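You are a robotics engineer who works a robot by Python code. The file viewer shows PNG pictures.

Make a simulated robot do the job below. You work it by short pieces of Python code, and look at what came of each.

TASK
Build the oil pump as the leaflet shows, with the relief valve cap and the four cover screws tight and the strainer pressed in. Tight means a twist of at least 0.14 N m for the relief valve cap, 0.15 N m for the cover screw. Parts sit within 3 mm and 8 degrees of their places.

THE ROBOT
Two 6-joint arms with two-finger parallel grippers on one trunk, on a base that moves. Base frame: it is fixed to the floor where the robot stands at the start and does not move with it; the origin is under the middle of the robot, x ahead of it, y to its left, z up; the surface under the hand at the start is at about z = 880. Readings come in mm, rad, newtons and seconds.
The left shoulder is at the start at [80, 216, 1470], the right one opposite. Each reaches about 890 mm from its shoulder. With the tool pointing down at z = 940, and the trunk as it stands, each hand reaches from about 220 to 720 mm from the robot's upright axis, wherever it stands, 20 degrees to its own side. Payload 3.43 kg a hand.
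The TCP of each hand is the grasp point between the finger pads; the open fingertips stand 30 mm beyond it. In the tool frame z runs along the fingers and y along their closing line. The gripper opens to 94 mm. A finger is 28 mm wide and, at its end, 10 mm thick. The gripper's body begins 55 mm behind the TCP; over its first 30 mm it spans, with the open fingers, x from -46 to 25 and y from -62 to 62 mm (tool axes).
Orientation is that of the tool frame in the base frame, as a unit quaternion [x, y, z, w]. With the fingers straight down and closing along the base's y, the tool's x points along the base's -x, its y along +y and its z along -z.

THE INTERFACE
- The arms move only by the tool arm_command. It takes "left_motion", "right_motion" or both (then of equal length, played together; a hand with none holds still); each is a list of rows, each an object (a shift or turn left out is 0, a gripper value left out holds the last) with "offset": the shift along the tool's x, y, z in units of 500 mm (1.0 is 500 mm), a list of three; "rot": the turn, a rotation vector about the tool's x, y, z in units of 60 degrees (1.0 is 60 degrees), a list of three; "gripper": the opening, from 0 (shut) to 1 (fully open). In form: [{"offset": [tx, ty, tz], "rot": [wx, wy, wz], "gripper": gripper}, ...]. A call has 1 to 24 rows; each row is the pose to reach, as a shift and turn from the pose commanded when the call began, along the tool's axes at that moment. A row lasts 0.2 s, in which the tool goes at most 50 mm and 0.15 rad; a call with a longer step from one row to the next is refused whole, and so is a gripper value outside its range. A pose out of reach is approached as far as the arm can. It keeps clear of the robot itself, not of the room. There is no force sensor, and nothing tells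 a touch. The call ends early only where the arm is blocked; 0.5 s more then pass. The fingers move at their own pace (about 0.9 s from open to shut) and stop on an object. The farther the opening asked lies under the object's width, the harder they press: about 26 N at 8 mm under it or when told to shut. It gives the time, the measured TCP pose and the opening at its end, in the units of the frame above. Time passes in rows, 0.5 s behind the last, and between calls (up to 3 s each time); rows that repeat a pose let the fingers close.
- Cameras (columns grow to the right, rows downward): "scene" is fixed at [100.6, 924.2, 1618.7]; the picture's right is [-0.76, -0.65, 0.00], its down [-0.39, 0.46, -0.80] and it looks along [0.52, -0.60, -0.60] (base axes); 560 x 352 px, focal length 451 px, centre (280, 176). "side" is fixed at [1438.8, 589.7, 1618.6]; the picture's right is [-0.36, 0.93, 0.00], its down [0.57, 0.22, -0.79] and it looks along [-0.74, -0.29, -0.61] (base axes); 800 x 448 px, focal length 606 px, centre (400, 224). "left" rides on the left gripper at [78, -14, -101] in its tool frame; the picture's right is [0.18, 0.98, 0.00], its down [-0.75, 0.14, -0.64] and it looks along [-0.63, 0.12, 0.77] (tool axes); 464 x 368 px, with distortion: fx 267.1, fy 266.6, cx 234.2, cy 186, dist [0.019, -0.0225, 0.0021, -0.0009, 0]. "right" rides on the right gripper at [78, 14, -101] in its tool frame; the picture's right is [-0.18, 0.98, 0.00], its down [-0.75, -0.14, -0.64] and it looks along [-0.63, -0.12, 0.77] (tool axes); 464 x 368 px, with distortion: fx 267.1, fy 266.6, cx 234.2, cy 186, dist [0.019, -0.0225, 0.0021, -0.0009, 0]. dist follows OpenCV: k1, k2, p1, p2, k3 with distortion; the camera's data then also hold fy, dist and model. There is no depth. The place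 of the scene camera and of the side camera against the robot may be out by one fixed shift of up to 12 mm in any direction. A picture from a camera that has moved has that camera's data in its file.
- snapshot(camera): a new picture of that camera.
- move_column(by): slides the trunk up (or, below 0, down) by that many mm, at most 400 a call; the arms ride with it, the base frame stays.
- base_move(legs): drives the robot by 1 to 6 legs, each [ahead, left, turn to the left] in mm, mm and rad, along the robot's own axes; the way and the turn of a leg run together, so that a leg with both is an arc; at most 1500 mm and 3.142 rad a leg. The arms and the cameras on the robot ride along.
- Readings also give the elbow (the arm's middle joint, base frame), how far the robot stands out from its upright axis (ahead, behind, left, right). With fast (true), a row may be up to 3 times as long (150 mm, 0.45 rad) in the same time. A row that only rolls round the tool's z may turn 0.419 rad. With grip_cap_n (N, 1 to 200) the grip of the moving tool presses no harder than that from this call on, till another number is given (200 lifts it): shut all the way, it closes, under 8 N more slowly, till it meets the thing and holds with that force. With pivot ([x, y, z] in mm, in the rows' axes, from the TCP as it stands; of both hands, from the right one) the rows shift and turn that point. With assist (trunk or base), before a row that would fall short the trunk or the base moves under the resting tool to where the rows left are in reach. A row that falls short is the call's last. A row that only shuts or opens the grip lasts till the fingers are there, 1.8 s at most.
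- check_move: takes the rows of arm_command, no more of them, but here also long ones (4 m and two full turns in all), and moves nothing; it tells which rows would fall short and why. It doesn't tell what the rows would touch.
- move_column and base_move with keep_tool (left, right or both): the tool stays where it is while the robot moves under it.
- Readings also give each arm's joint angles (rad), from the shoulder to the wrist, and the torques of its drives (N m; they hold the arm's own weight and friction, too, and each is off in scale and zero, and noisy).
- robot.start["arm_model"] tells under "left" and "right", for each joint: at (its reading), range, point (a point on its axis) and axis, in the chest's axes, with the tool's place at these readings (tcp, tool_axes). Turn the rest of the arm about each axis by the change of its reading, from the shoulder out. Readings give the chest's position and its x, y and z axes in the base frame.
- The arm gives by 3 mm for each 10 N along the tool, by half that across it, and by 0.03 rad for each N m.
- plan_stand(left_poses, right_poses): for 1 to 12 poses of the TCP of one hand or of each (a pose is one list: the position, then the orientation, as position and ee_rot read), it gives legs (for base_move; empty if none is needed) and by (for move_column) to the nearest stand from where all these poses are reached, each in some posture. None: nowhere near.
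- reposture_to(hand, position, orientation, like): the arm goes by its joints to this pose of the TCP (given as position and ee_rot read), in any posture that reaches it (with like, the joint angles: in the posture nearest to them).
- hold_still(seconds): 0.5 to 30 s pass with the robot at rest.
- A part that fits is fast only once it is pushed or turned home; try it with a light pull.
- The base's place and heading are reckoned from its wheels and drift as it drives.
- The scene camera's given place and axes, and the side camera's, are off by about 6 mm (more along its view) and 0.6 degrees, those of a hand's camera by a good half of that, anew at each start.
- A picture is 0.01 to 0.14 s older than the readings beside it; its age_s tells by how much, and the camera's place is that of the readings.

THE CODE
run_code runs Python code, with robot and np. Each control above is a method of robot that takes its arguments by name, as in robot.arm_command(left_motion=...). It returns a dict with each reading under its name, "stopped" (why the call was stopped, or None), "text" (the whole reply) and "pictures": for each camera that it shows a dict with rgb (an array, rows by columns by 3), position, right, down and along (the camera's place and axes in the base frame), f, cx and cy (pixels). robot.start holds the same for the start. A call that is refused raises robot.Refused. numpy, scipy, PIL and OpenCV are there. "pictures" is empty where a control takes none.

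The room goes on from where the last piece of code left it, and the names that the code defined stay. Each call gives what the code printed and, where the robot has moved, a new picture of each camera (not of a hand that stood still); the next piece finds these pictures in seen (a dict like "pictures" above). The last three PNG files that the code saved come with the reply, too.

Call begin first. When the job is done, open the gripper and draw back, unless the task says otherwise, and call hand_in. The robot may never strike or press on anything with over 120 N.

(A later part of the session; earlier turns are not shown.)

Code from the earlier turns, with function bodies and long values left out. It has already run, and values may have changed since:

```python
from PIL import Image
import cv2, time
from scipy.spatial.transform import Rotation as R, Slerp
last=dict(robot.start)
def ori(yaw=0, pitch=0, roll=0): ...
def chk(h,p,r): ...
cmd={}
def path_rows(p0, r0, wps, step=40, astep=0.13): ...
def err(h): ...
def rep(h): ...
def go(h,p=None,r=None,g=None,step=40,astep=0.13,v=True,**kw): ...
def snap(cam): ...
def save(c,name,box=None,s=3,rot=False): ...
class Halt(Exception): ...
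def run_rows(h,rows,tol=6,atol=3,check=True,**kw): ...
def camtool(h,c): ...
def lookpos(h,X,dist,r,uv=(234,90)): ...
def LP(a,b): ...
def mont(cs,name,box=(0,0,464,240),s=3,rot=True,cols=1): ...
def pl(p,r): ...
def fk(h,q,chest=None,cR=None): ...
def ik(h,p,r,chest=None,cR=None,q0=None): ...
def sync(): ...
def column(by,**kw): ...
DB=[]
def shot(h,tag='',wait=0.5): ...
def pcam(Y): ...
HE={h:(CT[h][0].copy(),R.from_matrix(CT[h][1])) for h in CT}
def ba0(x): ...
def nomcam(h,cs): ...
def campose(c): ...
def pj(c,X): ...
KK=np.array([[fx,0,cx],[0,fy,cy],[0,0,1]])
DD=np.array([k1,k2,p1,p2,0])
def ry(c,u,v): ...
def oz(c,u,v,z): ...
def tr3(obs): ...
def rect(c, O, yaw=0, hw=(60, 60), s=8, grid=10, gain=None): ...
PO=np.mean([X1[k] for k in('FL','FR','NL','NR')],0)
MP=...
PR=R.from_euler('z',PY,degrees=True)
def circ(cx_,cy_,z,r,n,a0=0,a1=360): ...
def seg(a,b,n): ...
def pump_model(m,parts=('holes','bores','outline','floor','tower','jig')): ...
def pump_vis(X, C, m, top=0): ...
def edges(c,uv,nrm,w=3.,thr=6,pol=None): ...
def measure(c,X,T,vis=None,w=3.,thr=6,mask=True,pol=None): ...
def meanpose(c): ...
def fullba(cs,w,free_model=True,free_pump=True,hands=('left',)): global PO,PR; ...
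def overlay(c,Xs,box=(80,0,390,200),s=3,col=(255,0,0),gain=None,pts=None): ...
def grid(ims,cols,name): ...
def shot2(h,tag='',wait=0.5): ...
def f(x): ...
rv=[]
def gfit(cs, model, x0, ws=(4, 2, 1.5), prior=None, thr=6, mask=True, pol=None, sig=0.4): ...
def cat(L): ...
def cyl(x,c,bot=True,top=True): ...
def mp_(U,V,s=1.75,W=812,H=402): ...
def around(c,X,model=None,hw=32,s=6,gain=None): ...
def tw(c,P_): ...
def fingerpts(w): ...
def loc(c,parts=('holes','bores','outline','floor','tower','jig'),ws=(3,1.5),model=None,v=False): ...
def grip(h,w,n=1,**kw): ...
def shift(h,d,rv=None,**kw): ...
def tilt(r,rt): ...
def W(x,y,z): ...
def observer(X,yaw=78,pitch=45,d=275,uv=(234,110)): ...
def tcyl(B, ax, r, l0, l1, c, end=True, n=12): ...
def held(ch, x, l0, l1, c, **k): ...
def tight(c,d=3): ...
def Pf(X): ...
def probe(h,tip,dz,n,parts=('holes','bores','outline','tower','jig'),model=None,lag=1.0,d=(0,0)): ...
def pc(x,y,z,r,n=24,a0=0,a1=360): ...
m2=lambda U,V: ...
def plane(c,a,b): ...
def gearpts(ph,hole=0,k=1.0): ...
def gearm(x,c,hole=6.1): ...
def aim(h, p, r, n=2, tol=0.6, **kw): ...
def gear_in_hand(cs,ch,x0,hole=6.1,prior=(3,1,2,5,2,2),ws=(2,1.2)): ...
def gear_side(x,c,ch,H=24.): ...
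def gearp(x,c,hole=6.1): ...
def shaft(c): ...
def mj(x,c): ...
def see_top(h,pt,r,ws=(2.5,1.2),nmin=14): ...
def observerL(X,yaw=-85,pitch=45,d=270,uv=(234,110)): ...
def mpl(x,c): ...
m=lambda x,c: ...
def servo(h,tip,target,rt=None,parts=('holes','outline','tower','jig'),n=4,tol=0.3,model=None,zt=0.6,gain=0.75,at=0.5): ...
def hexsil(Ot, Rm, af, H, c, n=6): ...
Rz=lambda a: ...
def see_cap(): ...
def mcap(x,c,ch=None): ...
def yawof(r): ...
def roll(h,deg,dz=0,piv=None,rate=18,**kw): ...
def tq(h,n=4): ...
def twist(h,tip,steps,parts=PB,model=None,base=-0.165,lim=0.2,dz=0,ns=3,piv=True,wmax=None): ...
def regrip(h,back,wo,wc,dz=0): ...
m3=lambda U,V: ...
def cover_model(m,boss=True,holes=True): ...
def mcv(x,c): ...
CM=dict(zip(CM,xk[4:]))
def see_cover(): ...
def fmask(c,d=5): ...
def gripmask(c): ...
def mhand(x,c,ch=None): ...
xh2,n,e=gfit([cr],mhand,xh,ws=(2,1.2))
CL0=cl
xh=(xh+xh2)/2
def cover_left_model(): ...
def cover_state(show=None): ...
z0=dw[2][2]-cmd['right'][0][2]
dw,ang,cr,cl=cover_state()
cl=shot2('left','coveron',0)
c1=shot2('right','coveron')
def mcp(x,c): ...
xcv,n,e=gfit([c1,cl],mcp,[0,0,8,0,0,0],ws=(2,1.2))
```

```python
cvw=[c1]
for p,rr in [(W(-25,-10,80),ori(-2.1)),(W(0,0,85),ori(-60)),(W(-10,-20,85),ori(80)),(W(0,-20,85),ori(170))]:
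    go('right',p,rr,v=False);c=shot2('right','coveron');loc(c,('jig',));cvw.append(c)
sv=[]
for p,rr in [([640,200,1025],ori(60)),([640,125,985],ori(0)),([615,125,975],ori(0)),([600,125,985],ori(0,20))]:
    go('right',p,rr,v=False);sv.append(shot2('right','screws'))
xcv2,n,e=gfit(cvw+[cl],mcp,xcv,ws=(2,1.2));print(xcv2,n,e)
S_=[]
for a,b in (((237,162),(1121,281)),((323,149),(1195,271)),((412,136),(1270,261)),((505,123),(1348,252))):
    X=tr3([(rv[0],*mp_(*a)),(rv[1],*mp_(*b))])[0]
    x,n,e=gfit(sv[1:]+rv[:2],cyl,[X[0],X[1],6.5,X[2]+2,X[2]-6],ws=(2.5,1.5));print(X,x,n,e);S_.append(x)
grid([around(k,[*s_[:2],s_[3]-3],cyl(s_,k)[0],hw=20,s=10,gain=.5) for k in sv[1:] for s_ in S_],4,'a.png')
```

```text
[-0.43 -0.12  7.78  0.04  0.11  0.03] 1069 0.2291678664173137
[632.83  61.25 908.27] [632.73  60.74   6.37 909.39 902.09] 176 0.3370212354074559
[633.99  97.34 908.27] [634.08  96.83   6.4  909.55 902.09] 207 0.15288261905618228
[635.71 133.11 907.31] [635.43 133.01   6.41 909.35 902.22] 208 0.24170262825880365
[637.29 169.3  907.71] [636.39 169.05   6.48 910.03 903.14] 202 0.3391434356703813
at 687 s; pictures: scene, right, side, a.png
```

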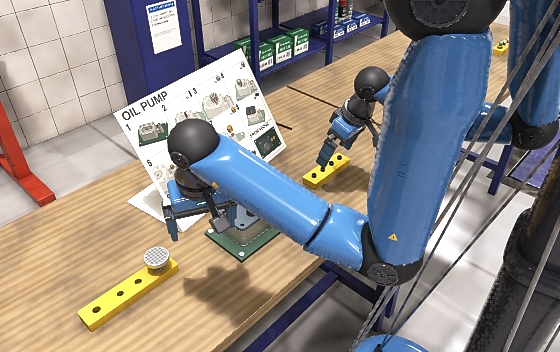

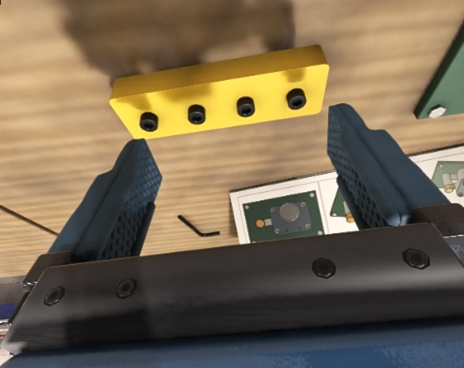

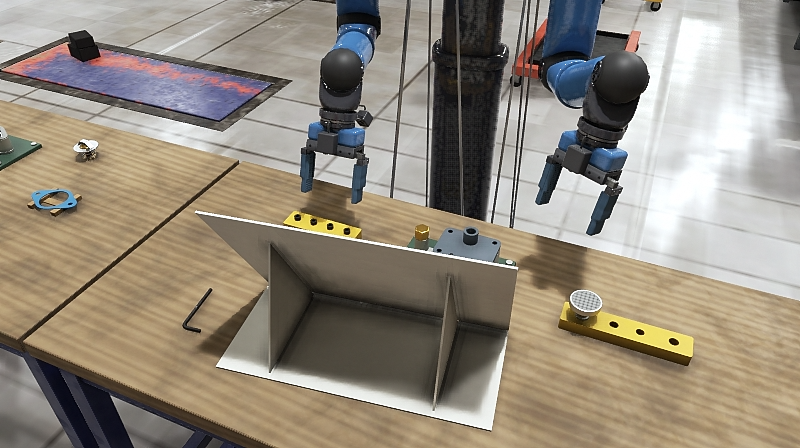

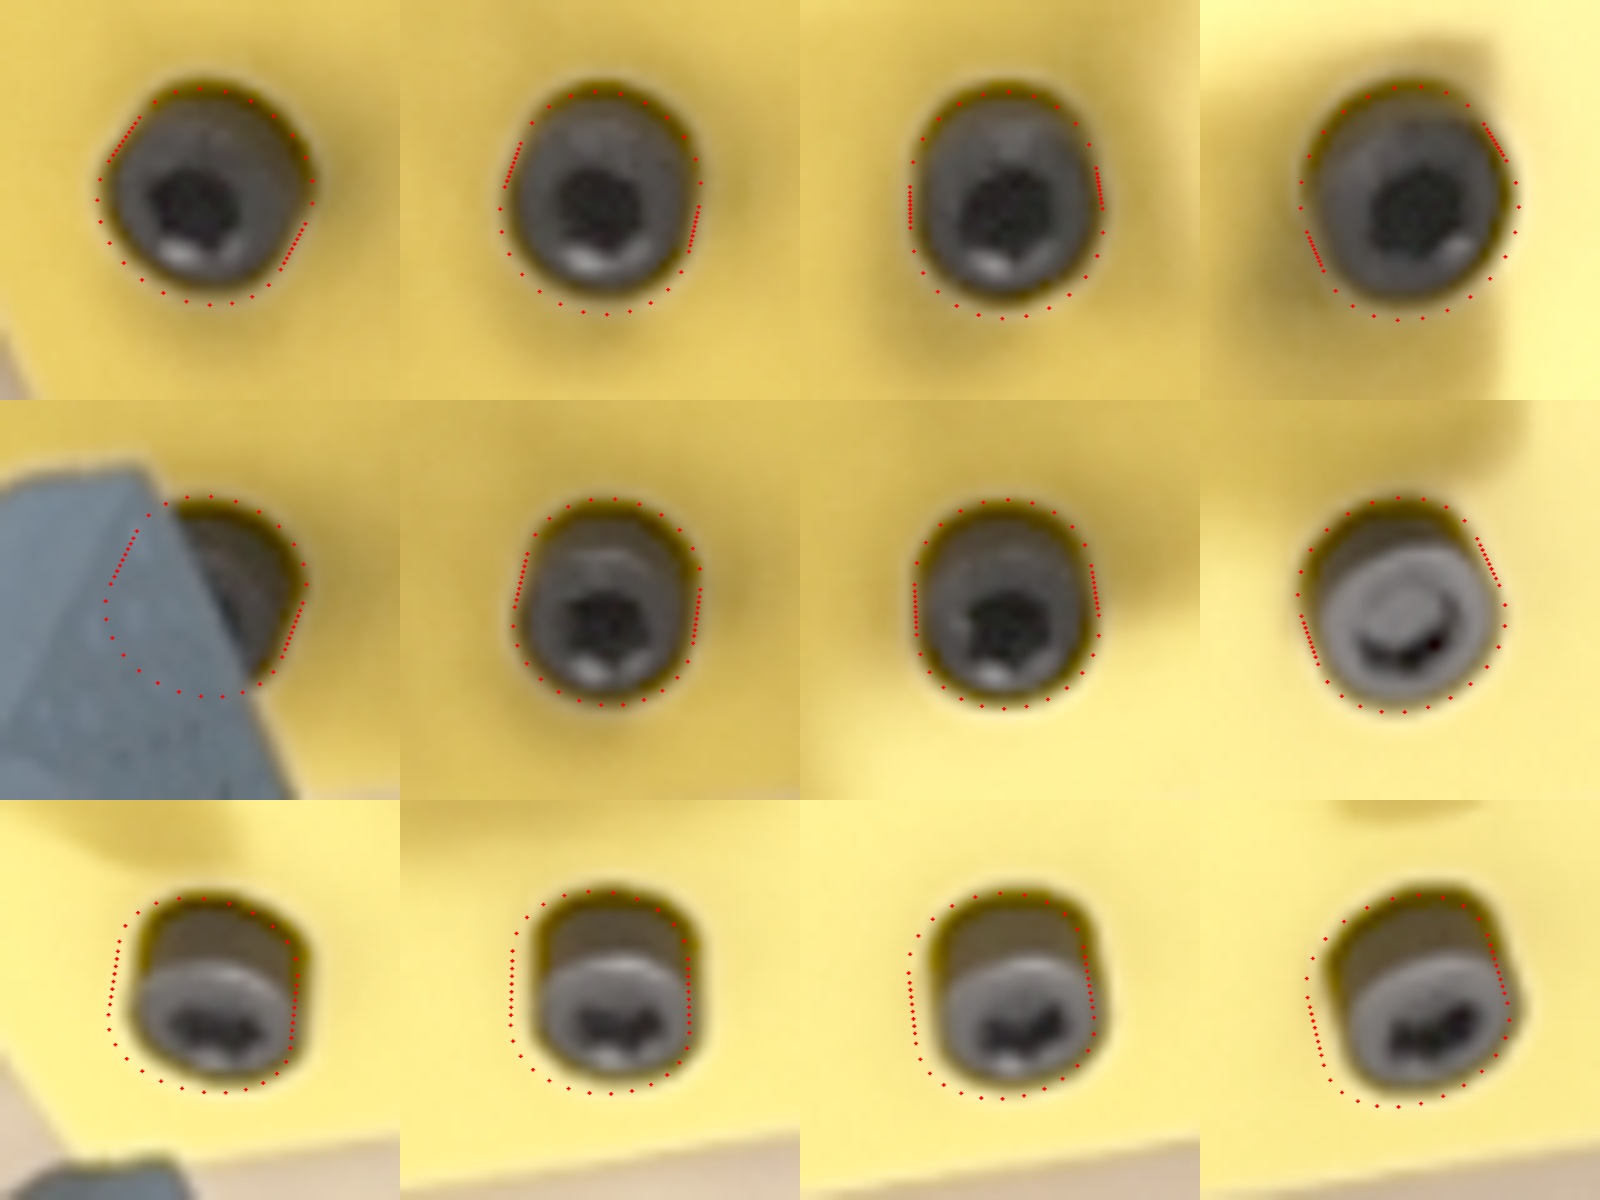

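```python
CV=xcv2.copy();CV[2]=7.9
filled=set()
def model2():
    L=[circ(sx*29,sy*41,0,CM['hr'],16) for sx in(1,-1) for sy in(1,-1) if (sx,sy) not in filled]
    X,T=cat(L+[cover_model(CM,holes=False)]) ;X=X@Rz(CV[5]).T+CV[:3];T=T@Rz(CV[5]).T
    return cat([(X,T),pump_model(MP,('jig',))])
def pump_vis(X,C,m,top=8):
    ok=np.ones(len(X),bool)
    for z in np.arange(-46,31,2.):
        k=X[:,2]<z-1.0; t=(z-X[:,2])/(C[2]-X[:,2]);Q=X+(C-X)*t[:,None]
        if z<=top: ok&=~(k&(abs(Q[:,0])<42)&(abs(Q[:,1])<54))
        if z<=24: ok&=~(k&(np.hypot(Q[:,0],Q[:,1]+84)<15))
        if z>8: ok&=~(k&(np.hypot(Q[:,0]+17.5,Q[:,1])<14.5))
        if 8<z<=22:
            for sx,sy in filled: ok&=~(k&(np.hypot(Q[:,0]-29*sx,Q[:,1]-41*sy)<8))
        if z<-15: ok&=~(k&(abs(Q[:,0])<10)&(Q[:,1]>m['ty'])&(Q[:,1]<-50))
    return ok
# finger outer profile from an earlier picture (opening 29.7)
k=[d for d in DB if d['h']=='right' and d['tag']=='pick' and abs(d['w']-29.7)<.2][-1]
t_,Rc_=HE['right']
for uv in [(283,116),(291,143),(302,143),(309,168),(316,185),(327,218),(186,130),(179,160),(165,165),(160,184),(152,205),(141,241)]:
    x_,y_=cv2.undistortPoints(np.array([[uv]],float),KK,DD)[0,0];d=Rc_.apply([x_,y_,1]);q=t_+d*(14-t_[0])/d[0];print(uv,'z %.1f thick %.1f'%(q[2],abs(q[1])-29.7/2))
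def see_screw(s_):
    c=shot2('right','screw');fmask(c,3)
    x,n,e=gfit([c],lambda x,c:cyl([x[0],x[1],6.3,909.6,902.1],c),s_[:2],ws=(2.5,1.2))
    t=c['mr'].inv().apply(np.r_[x,910]-c['mp']);print('head top in tool',t,'world',x,n,round(e,2),'tool z',c['mp'][2].round(2))
    if n<25 or e>0.6: raise Halt('not seen')
    return c,t,x
s_=S_[3]
go('right',[s_[0],s_[1],985],ori(-2),g=24/94,v=False);go('right',[s_[0],s_[1],950],ori(-2),step=12)
c,t,x=see_screw(s_)
Image.fromarray(around(c,[*x,906],cyl([x[0],x[1],6.3,909.6,902.1],c)[0],hw=45,s=8,gain=.6)).save('a.png')
```

```text
(283, 116) z 25.8 thick 10.4
(291, 143) z 0.3 thick 10.2
(302, 143) z -1.0 thick 14.5
(309, 168) z -18.3 thick 13.7
(316, 185) z -28.0 thick 13.9
(327, 218) z -42.9 thick 13.6
(186, 130) z 28.8 thick 9.8
(179, 160) z 1.0 thick 8.9
(165, 165) z -1.2 thick 14.9
(160, 184) z -14.4 thick 14.3
(152, 205) z -26.4 thick 14.6
(141, 241) z -42.8 thick 14.1
right at [639.2 171.9 950.5] err [2.81 2.85 0.5 ] aerr [ 0.34 -0.12 -0.29] w 24.1 q [-0.248, -0.052, 0.0, 1.801, 0.005, -1.747, 0.396] t 689.0
head top in tool [ 2.   -2.8  40.45] world [636.96 168.45] 42 0.13 tool z 950.47
at 689 s; pictures: scene, right, side, a.png
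```

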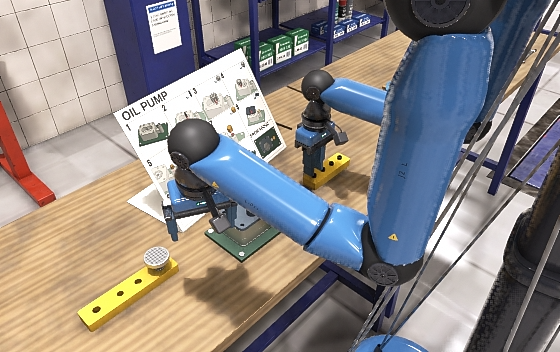

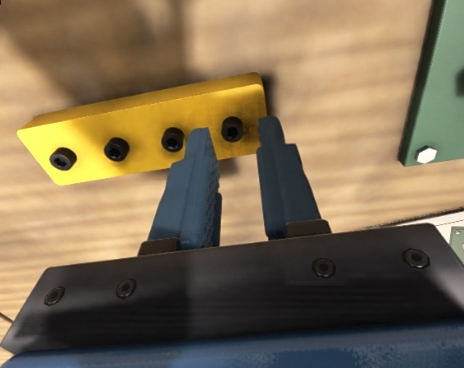

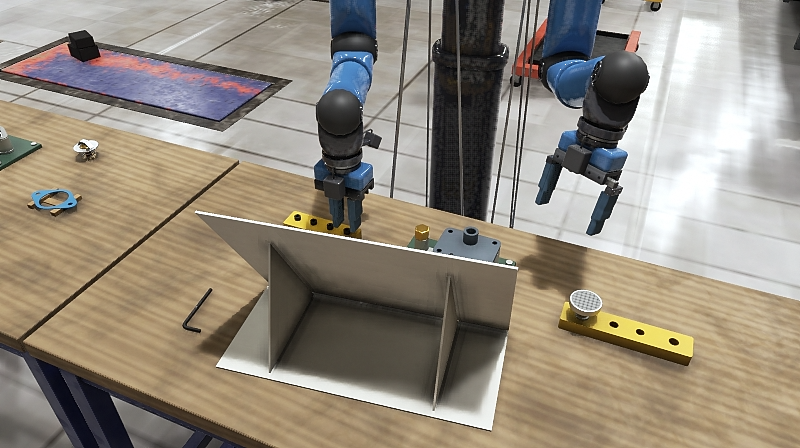

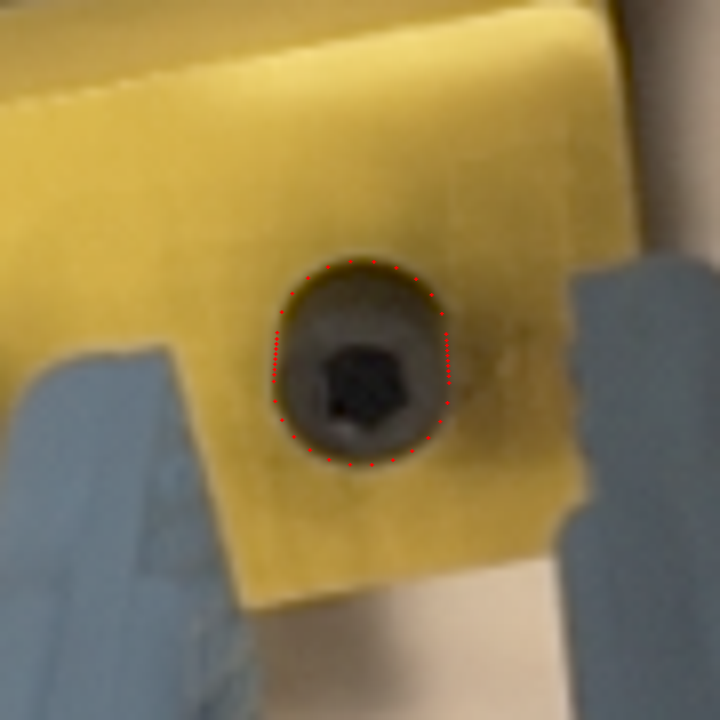

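```python
def pick_screw(s_,pre=True):
    if pre:
        go('right',[s_[0]-2,s_[1]-2,1000],ori(-2),g=24/94,v=False);go('right',[s_[0]-2,s_[1]-2,950],ori(-2),step=15,v=False)
    c,t,x=see_screw(s_)
    shift('right',cmd['right'][1].apply(t-[0,0,27]),step=8,v=False)
    for i in range(4):
        c,t,x=see_screw(s_);e=t-[0,0,23.5]
        if abs(e[0])<0.45 and abs(e[1])<0.6 and abs(e[2])<0.6: break
        shift('right',cmd['right'][1].apply(np.where(abs(e)>2,e-0.3*np.sign(e),0.6*e)),step=8,v=False)
    print(grip('right',17),grip('right',0))
    c1=shot2('right','screw')
    shift('right',[0,0,24],step=6,v=False);shift('right',[0,0,75],v=False)
    return c,c1,t
c,c1,t=pick_screw(S_[3],False)
hole=(1,-1)
go('right',W(29*hole[0],41*hole[1],80),ori(-2.1),v=False)
p,rr=observerL(W(0,0,20),yaw=-65,pitch=48,d=285,uv=(234,110));print(p,chk('left',p,rr));go('left',p,rr)
cr=shot2('right','screw');cl=shot2('left','screw',0);loc(cl,model=model2(),v=True);loc(cr,model=model2(),v=True);CL0=cl
xs=np.array([t[0],0,t[2]+8+16,0,0,3.7])
m=lambda x,c: held(cr,x,1,13,c)
grid([around(k,tw(cr,[0,0,38]),m(xs,k)[0],hw=30,s=12,gain=.6) for k in (cl,cr)],2,'a.png')
```

```text
head top in tool [ 1.95 -2.8  40.45] world [637.  168.5] 42 0.12 tool z 950.47
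head top in tool [-0.48 -0.14 27.72] world [636.2  169.19] 40 0.25 tool z 937.72
head top in tool [-0.32  1.35 23.28] world [636.85 168.98] 38 0.3 tool z 933.27
head top in tool [-0.27 -0.06 23.41] world [635.71 168.49] 40 0.18 tool z 933.41
17.3 11.8
[ 583.39  525.64 1039.62] every row is in reach
left at [ 582.3  525.5 1042.3] err [-1.09 -0.14  2.68] aerr [-0.19 -0.03 -0.07] w 93.9 q [0.539, -0.134, 0.0, 1.955, 0.88, -1.894, -1.52] t 700.6
loc n 237 d [ 0.98  1.02  0.1   0.53  0.04 -0.08] sd [0.17 0.16 0.12] med 0.44
loc n 149 d [ 0.49  0.24 -0.15 -0.05 -0.07  0.28] sd [0.09 0.07 0.1 ] med 0.4
at 701 s; pictures: scene, right, left, side, a.png
```

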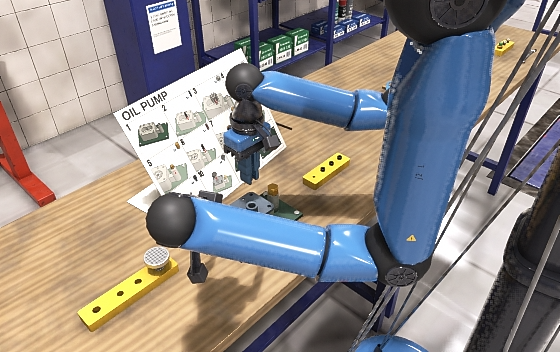

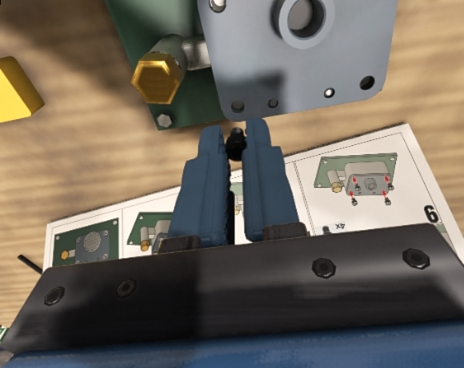

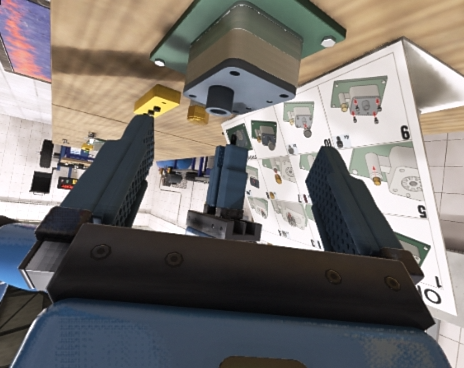

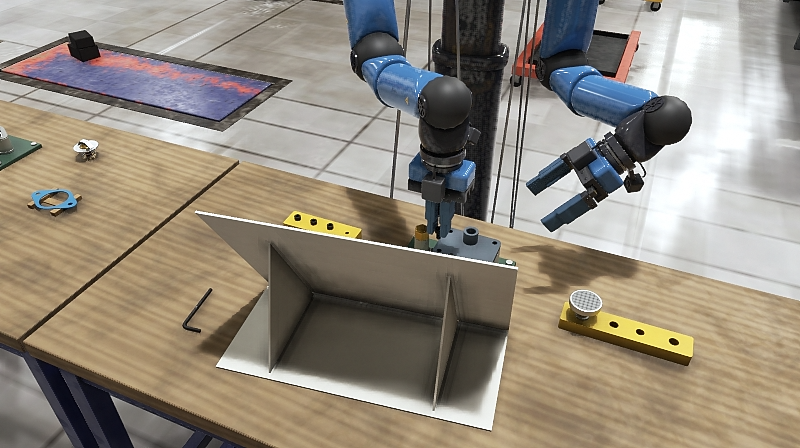

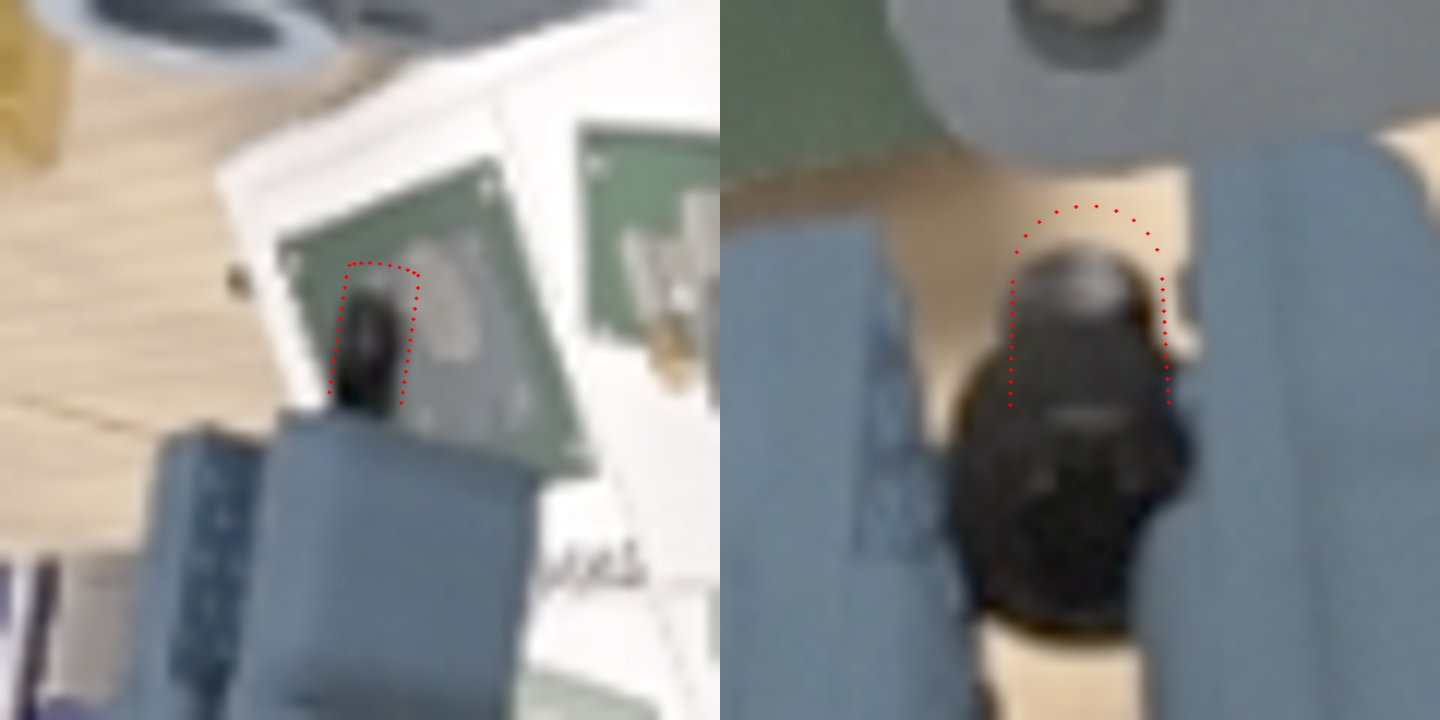

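```python
def screw_model(x,c,ch):
    # x: head-top centre in tool (3), tilt about y (deg), shank length
    r=ch.get('fr',ch['mr']);ax=r.apply(R.from_euler('y',x[3],degrees=True).apply([0,0,1.]));Ht=tw(ch,x[:3]);E=Ht+ax*(8+x[4])
    L=[tcyl(E,-ax,3.4,1.5,7 if c is ch else 11,c,n=6)]
    if c is ch: L+=[tcyl(Ht+ax*0.4,ax,6.3,0.5,7,c,n=5)]
    return cat(L)
def fit_screw(cr,cl=None,x0=(0,0,23.4,0,13.5),prior=(1,.5,.4,1,2)):
    fmask(cr,1);cr['mk'][:]=False;tight(cr,3)
    cs=[cr]+([cl] if cl is not None else [])
    x,n,e=gfit(cs,lambda x,c:screw_model(x,c,cr),x0,ws=(2,1.2),prior=prior);print('screw in hand',x,n,round(e,2))
    return x,x[:3]+R.from_euler('y',x[3],degrees=True).apply([0,0,8+x[4]])
xs,tip=fit_screw(cr,cl);print(tip)
grid([around(k,tw(cr,[0,0,38]),screw_model(xs,k,cr)[0],hw=30,s=12,gain=.6) for k in (cl,cr)],2,'a.png')
print('q7',last['right_joint angles'][6],last["right joints allow a turn about the tool's z of"])
roll('right',200);rep('right')
HX=np.array([29*hole[0]-0.15,41*hole[1]-0.05])
c=servo('right',tip,[*HX,11],None,model=model2(),n=5,tol=0.35,gain=0.6,zt=1)
cl=shot2('left','screw',0)
grid([overlay(c,PO+PR.apply(model2()[0]),(0,0,464,230),2),around(c,W(*HX,10),None,hw=23,s=10,gain=.6)],2,'b.png')
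```

```text
screw in hand [ 0.02 -0.15 22.61  0.02 13.16] 51 0.16
[ 0.03 -0.15 43.77]
q7 0.759 [2.094, -3.665]
right at [ 674.   364.7 1021.1] err [1.62 1.77 2.78] aerr [ 0.7  -0.01 -0.07] w 11.8 q [-0.613, 0.335, 0.0, 1.527, 0.007, -1.857, -2.728] t 704.2
 tip [ 30.54 -39.15  37.39] tilt [-0. -0. -0.]
 tip [ 29.24 -40.82  11.96] tilt [-0. -0. -0.]
 tip [ 30.17 -41.19  11.12] tilt [-0. -0. -0.]
 tip [ 29.58 -40.2   10.8 ] tilt [-0. -0. -0.]
 tip [ 28.69 -41.06  10.97] tilt [-0. -0. -0.]
at 709 s; pictures: scene, right, side, a.png, b.png
```

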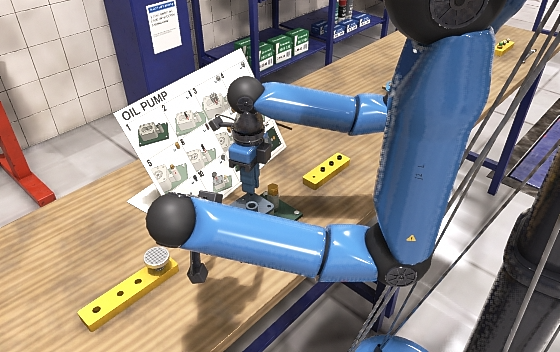

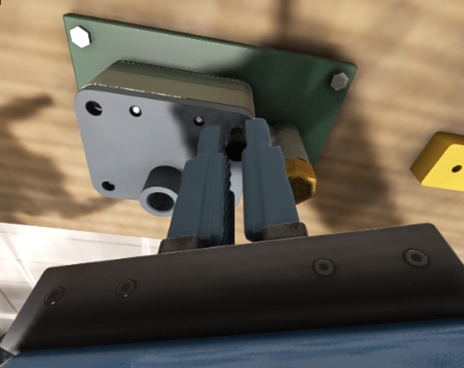

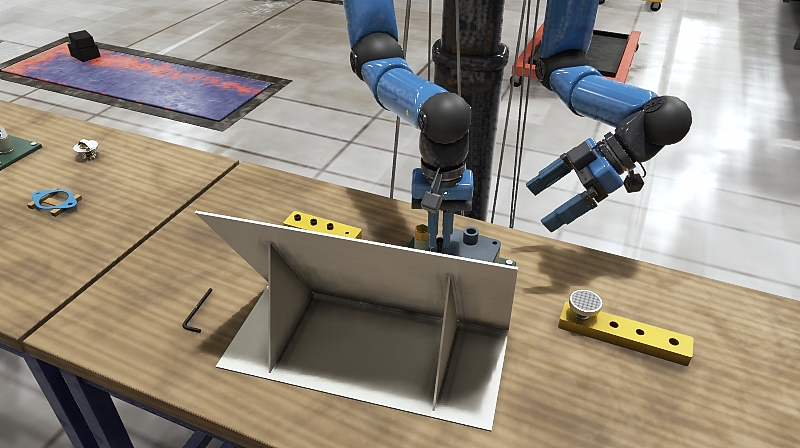

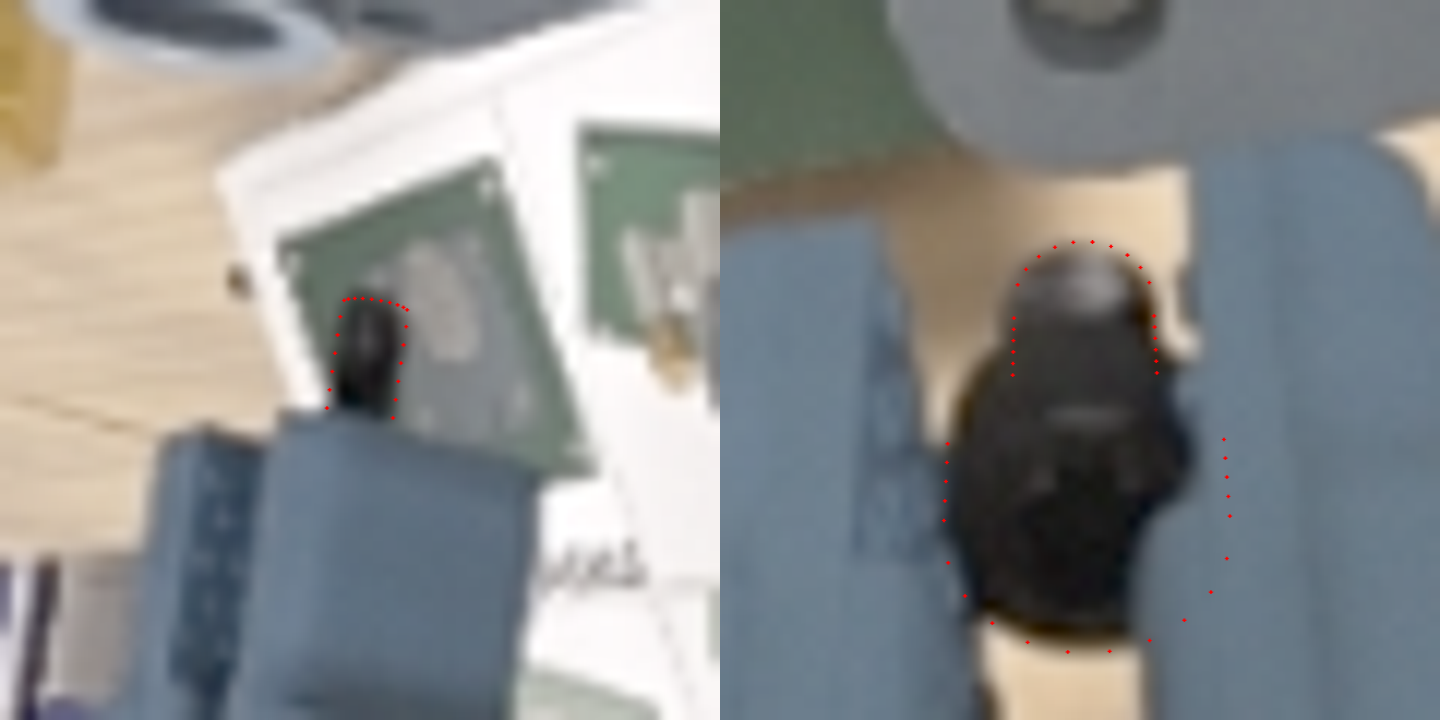

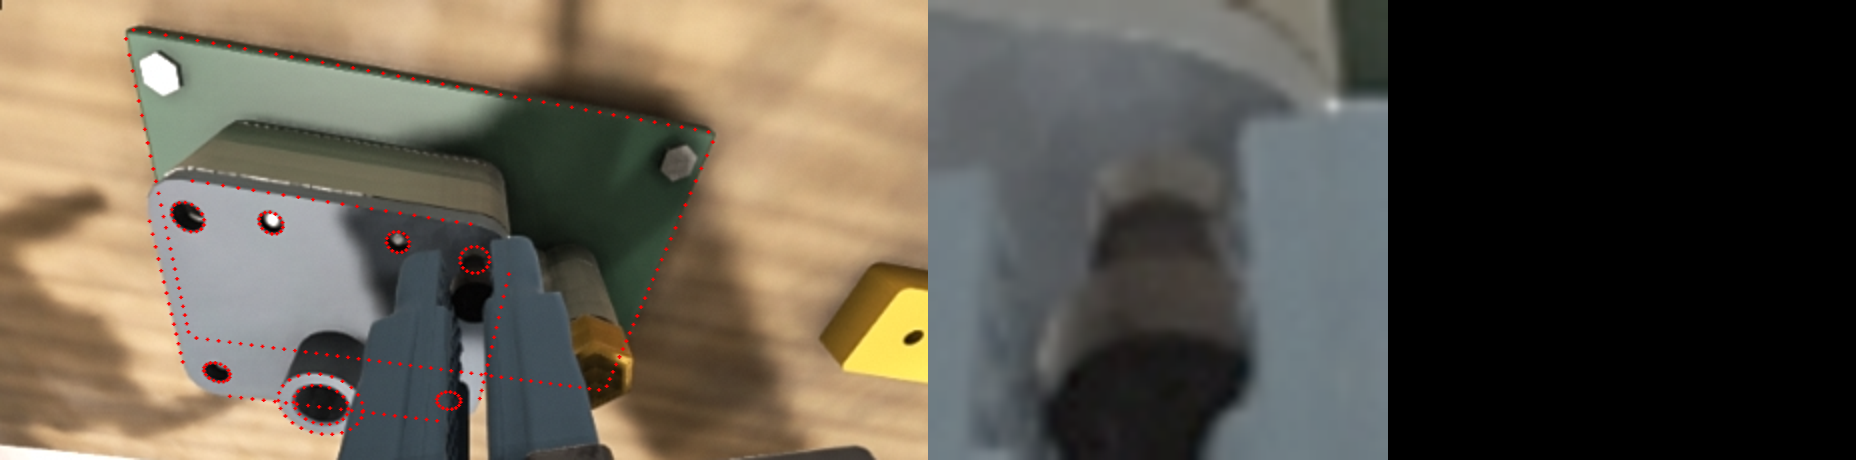

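```python
def vt(c): 
    z=c['fr'].apply([0,0,1]);return np.degrees(np.array([z[1],-z[0],0]))
print('tilt',vt(c))
def level(h,tip,c):
    a=-vt(c)
    if np.abs(a).max()>0.3:
        p,r=cmd[h];dR=R.from_rotvec(np.radians(a)*0.8);go(h,p+r.apply(tip)-(dR*r).apply(tip),dR*r,v=False)
level('right',tip,c)
c=servo('right',tip,[*HX,10.5],None,model=model2(),n=5,tol=0.35,gain=0.6,zt=1);print('tilt',vt(c))
def descend(h,tip,xy,dz,n,lag=2.2,model=None,g=0.4):
    c=shot2(h,'probe',0);loc(c,model=model);T_=Pf(tw(c,tip));z0=T_[2]-cmd[h][0][2]
    for i in range(n):
        e=(np.array(xy)-T_[:2]);e=e*g*(np.abs(e)>0.25)
        shift(h,PR.apply([e[0],e[1],dz]),v=False,step=5,tol=15,atol=5);c=shot2(h,'probe');loc(c,model=model);T_=Pf(tw(c,tip))
        l=T_[2]-z0-cmd[h][0][2];print(' tip',T_,'lag %.2f'%l,'tilt',vt(c)[:2],'w',c['w'],'t4',last[h+'_joint torques'][3])
        if l>lag:break
    return c
c=descend('right',tip,HX,-1.5,11,model=model2())
xs2,_=fit_screw(c,None,xs,prior=(.01,.5,2,2,.01))
cl=shot2('left','screw',0)
grid([around(c,W(*HX,10),None,hw=30,s=10,gain=.6),around(cl,W(*HX,15),None,hw=30,s=10,gain=.6)],2,'b.png')
```

```text
tilt [0.58 0.02 0.  ]
 tip [ 28.29 -40.66  10.91] tilt [-0. -0. -0.]
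 tip [ 28.32 -40.62  10.88] tilt [-0. -0. -0.]
 tip [ 27.44 -40.44  10.11] tilt [-0. -0. -0.]
 tip [ 27.63 -40.36   9.9 ] tilt [-0. -0. -0.]
 tip [ 30.88 -41.08  11.96] tilt [-0. -0. -0.]
 tip [ 29.02 -41.59  10.59] tilt [-0. -0. -0.]
tilt [-0.14  0.07  0.  ]
 tip [ 29.14 -41.51   9.38] lag 0.29 tilt [-0.17  0.1 ] w 11.8 t4 5.66
 tip [ 29.38 -41.38   8.03] lag 0.44 tilt [-0.16  0.11] w 11.8 t4 5.44
 tip [ 28.44 -41.14   7.08] lag 0.99 tilt [-0.17  0.1 ] w 11.8 t4 5.88
 tip [ 28.27 -41.34   4.67] lag 0.08 tilt [-0.14  0.09] w 11.8 t4 5.42
 tip [ 28.4  -41.25   3.35] lag 0.26 tilt [-0.12  0.06] w 11.8 t4 5.63
 tip [ 28.71 -41.17   2.15] lag 0.56 tilt [-0.13  0.08] w 11.8 t4 5.65
 tip [ 29.13 -41.31   0.16] lag 0.07 tilt [-0.13  0.04] w 11.8 t4 5.88
 tip [ 29.17 -41.31   0.18] lag 1.59 tilt [-0.08  0.03] w 11.8 t4 4.74
 tip [ 29.18 -41.33   0.12] lag 3.03 tilt [-0.11 -0.09] w 11.8 t4 4.0
screw in hand [ 0.02 -0.01 22.74 -0.32 13.16] 14 0.1
at 724 s; pictures: scene, right, side, b.png
```

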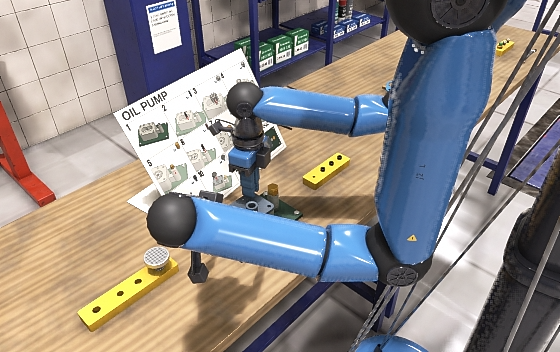

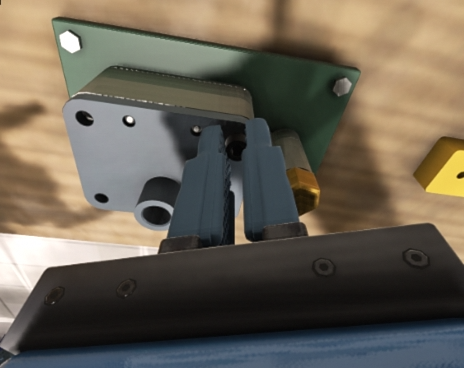

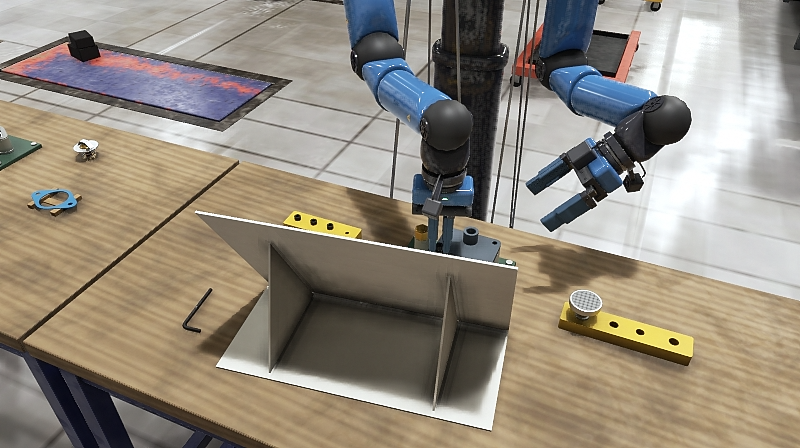

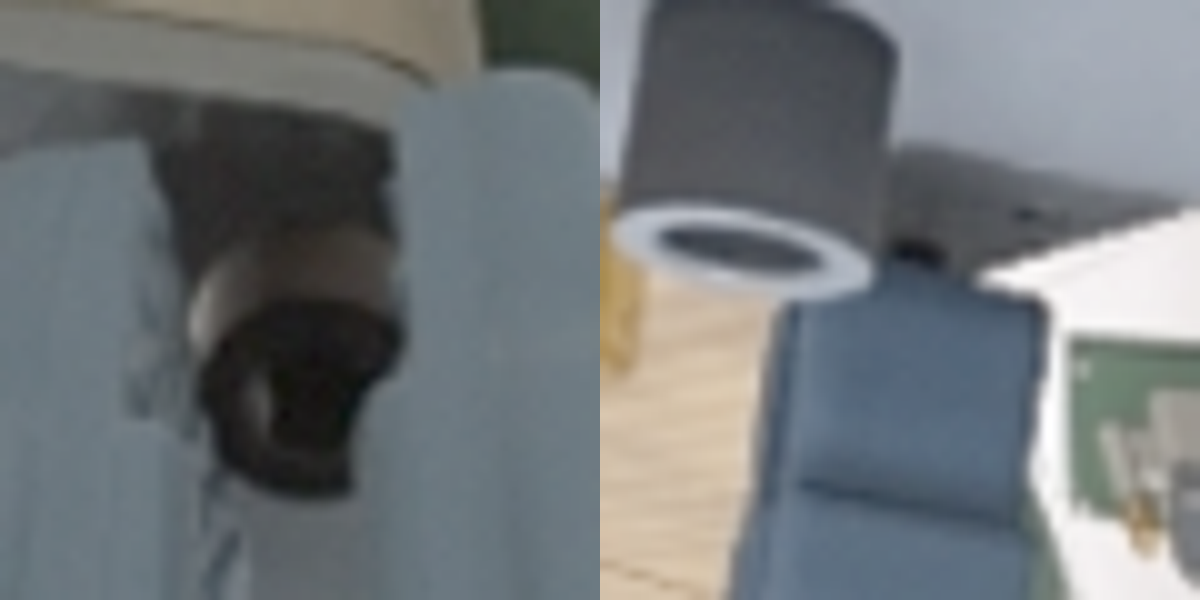

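```python
c=twist('right',tip,[-40]*8,model=model2(),dz=-1.0,lim=0.12,ns=2)
xs2,_=fit_screw(c,None,xs,prior=(.01,.5,2,2,.01))
cl=shot2('left','screw',0)
grid([around(c,W(*HX,10),None,hw=30,s=10,gain=.6),around(cl,W(*HX,15),None,hw=30,s=10,gain=.6)],2,'b.png')
```

```text
yaw 157.9 tip [ 29.09 -41.45   0.01] cmdz -4.76 aerr [ 0.42 -0.12 -0.13] tau 0.03 w 11.8 q7 -2.03 t4 4.0
 yaw 117.9 tip [ 28.96 -40.9   -0.56] cmdz -4.87 aerr [ 0.12 -0.29 -0.06] tau 0.01 w 11.8 q7 -1.328 t4 3.9
 yaw 77.9 tip [ 29.17 -41.13  -0.46] cmdz -4.98 aerr [ 0.06 -0.31 -0.14] tau 0.02 w 11.8 q7 -0.628 t4 4.3
 yaw 37.9 tip [ 29.09 -41.35  -0.66] cmdz -5.09 aerr [-0.01 -0.32  0.02] tau 0.06 w 11.8 q7 0.066 t4 4.0
 yaw -2.1 tip [ 29.02 -41.39  -0.73] cmdz -5.20 aerr [-0.04 -0.04  0.1 ] tau -0.00 w 11.8 q7 0.763 t4 4.5
 yaw -42.1 tip [ 28.9  -41.34  -0.98] cmdz -5.31 aerr [0.12 0.1  0.05] tau -0.01 w 11.8 q7 1.463 t4 5.1
 yaw -82.1 tip [ 28.89 -41.19  -1.07] cmdz -5.42 aerr [0.15 0.03 0.06] tau -0.04 w 11.8 q7 2.159 t4 4.6
 yaw -122.1 tip [ 28.96 -41.21  -1.35] cmdz -5.53 aerr [ 0.4   0.14 -0.06] tau 0.09 w 11.8 q7 2.857 t4 4.5
screw in hand [ 0.02  0.3  22.13 -0.48 13.16] 17 0.33
at 741 s; pictures: scene, right, side, b.png
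```

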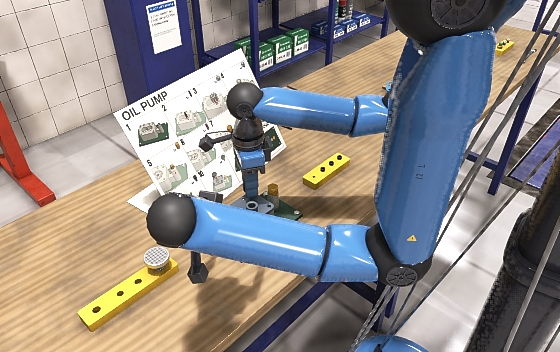

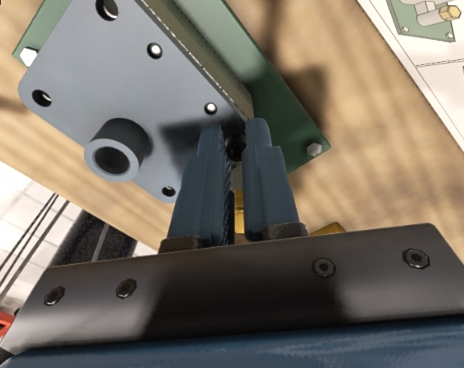

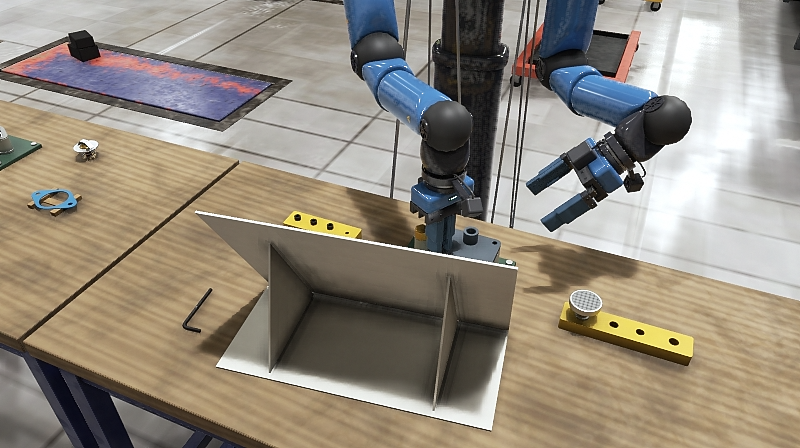

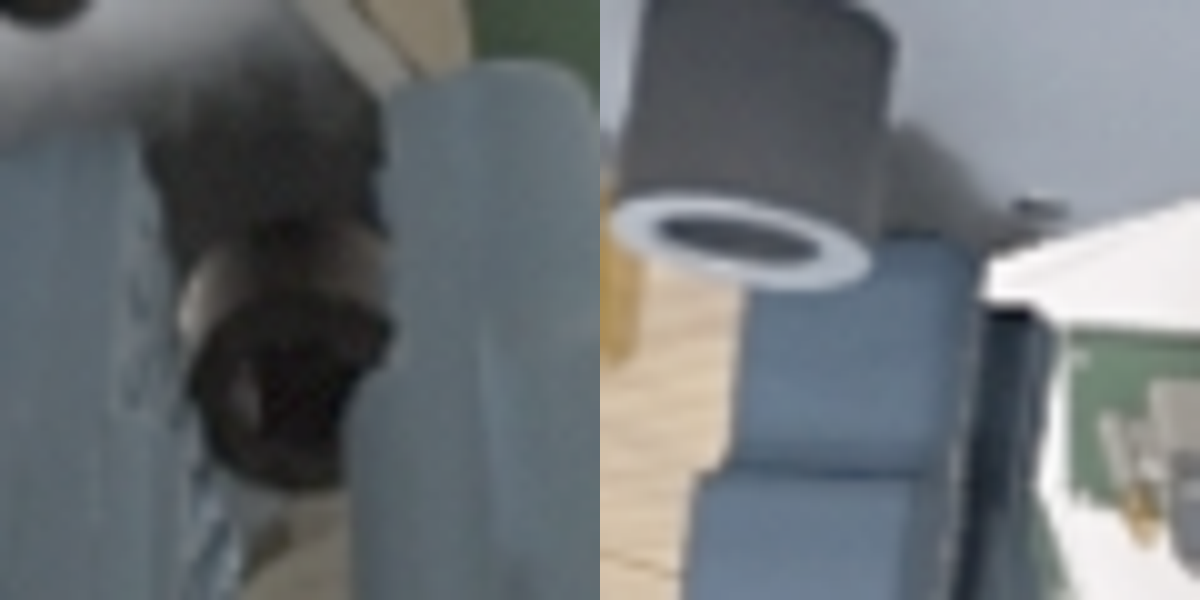

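```python
def state(h,tip):
    c=shot2(h,'st');loc(c,model=model2());return c,Pf(tw(c,tip))
def rewind(h,tip,xy,zt,back=320):
    # open, wind back, centre, close
    grip(h,19);roll(h,back,rate=20,tol=12)
    for i in range(4):
        c,T_=state(h,tip);e=np.r_[xy,zt]-T_
        if np.hypot(*e[:2])<0.6 and abs(e[2])<0.5: break
        shift(h,PR.apply(e*0.55),v=False,tol=12)
    w=grip(h,0);c,T_=state(h,tip);print('regripped at',T_,'w',w);return T_[2]
shift('right',[0,0,2.8],v=False,tol=12)
zs=-1.35
for k in range(2):
    z0_=rewind('right',tip,HX,zs+0.7)
    c=twist('right',tip,[-40]*8,model=model2(),dz=-1.5,lim=0.12,ns=2)
    zs+=Pf(tw(c,tip))[2]-z0_;print('screw z',zs)
    if abs(last['right_joint torques'][6]+.165)>0.15: break
cl=shot2('left','screw',0)
grid([around(c,W(*HX,10),None,hw=30,s=10,gain=.6),around(cl,W(*HX,15),None,hw=30,s=10,gain=.6)],2,'b.png')
```

```text
regripped at [ 28.92 -41.29  -0.79] w 12.2
 yaw 157.9 tip [ 27.8  -41.12  -1.17] cmdz -2.81 aerr [ 0.46  0.12 -0.28] tau -0.01 w 12.1 q7 -2.025 t4 5.2
 yaw 117.9 tip [ 28.8  -40.82  -1.4 ] cmdz -2.98 aerr [ 0.31 -0.35 -0.28] tau -0.00 w 12.1 q7 -1.325 t4 5.5
 yaw 77.9 tip [ 29.13 -40.81  -1.33] cmdz -3.15 aerr [ 0.32 -0.27 -0.18] tau 0.02 w 12.1 q7 -0.627 t4 5.2
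 yaw 37.9 tip [ 29.18 -41.06  -1.45] cmdz -3.31 aerr [ 0.4  -0.44 -0.47] tau 0.01 w 12.1 q7 0.073 t4 5.0
 yaw -2.1 tip [ 29.24 -41.29  -1.57] cmdz -3.48 aerr [ 0.1   0.03 -0.33] tau 0.04 w 12.1 q7 0.77 t4 4.9
 yaw -42.1 tip [ 29.16 -41.48  -1.72] cmdz -3.65 aerr [ 0.03 -0.17 -0.36] tau 0.03 w 12.1 q7 1.471 t4 5.3
 yaw -82.1 tip [ 29.02 -41.39  -1.71] cmdz -3.81 aerr [ 0.07 -0.2  -0.23] tau -0.01 w 12.1 q7 2.166 t4 5.1
 yaw -122.1 tip [ 28.82 -41.34  -1.95] cmdz -3.98 aerr [ 0.22  0.17 -0.29] tau -0.07 w 12.1 q7 2.862 t4 5.3
screw z -2.5138027504770983
regripped at [ 28.98 -41.32  -2.1 ] w 11.9
 yaw 157.9 tip [ 29.04 -41.22  -2.21] cmdz -3.45 aerr [ 0.06 -0.3  -0.28] tau 0.01 w 11.9 q7 -2.021 t4 5.9
 yaw 117.9 tip [ 28.7  -40.91  -2.71] cmdz -3.61 aerr [ 0.11 -0.11 -0.34] tau 0.04 w 11.9 q7 -1.323 t4 5.5
 yaw 77.9 tip [ 29.07 -40.99  -2.44] cmdz -3.78 aerr [ 0.21 -0.16 -0.44] tau 0.05 w 11.9 q7 -0.623 t4 5.5
 yaw 37.9 tip [ 29.11 -41.18  -2.67] cmdz -3.95 aerr [ 0.19 -0.19 -0.44] tau 0.05 w 11.9 q7 0.073 t4 5.8
 yaw -2.1 tip [ 29.24 -41.36  -2.69] cmdz -4.12 aerr [ 0.   -0.16 -0.37] tau 0.05 w 11.9 q7 0.771 t4 5.6
 yaw -42.1 tip [ 29.04 -41.41  -2.75] cmdz -4.28 aerr [ 0.02 -0.02 -0.31] tau 0.06 w 11.9 q7 1.47 t4 5.9
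 yaw -82.1 tip [ 29.01 -41.23  -2.88] cmdz -4.45 aerr [ 0.39 -0.05 -0.36] tau 0.01 w 11.9 q7 2.168 t4 5.5
 yaw -122.1 tip [ 28.82 -41.31  -3.12] cmdz -4.61 aerr [ 0.35  0.02 -0.56] tau 0.01 w 11.9 q7 2.868 t4 5.6
screw z -3.53163905919437
at 794 s; pictures: scene, side, b.png
```

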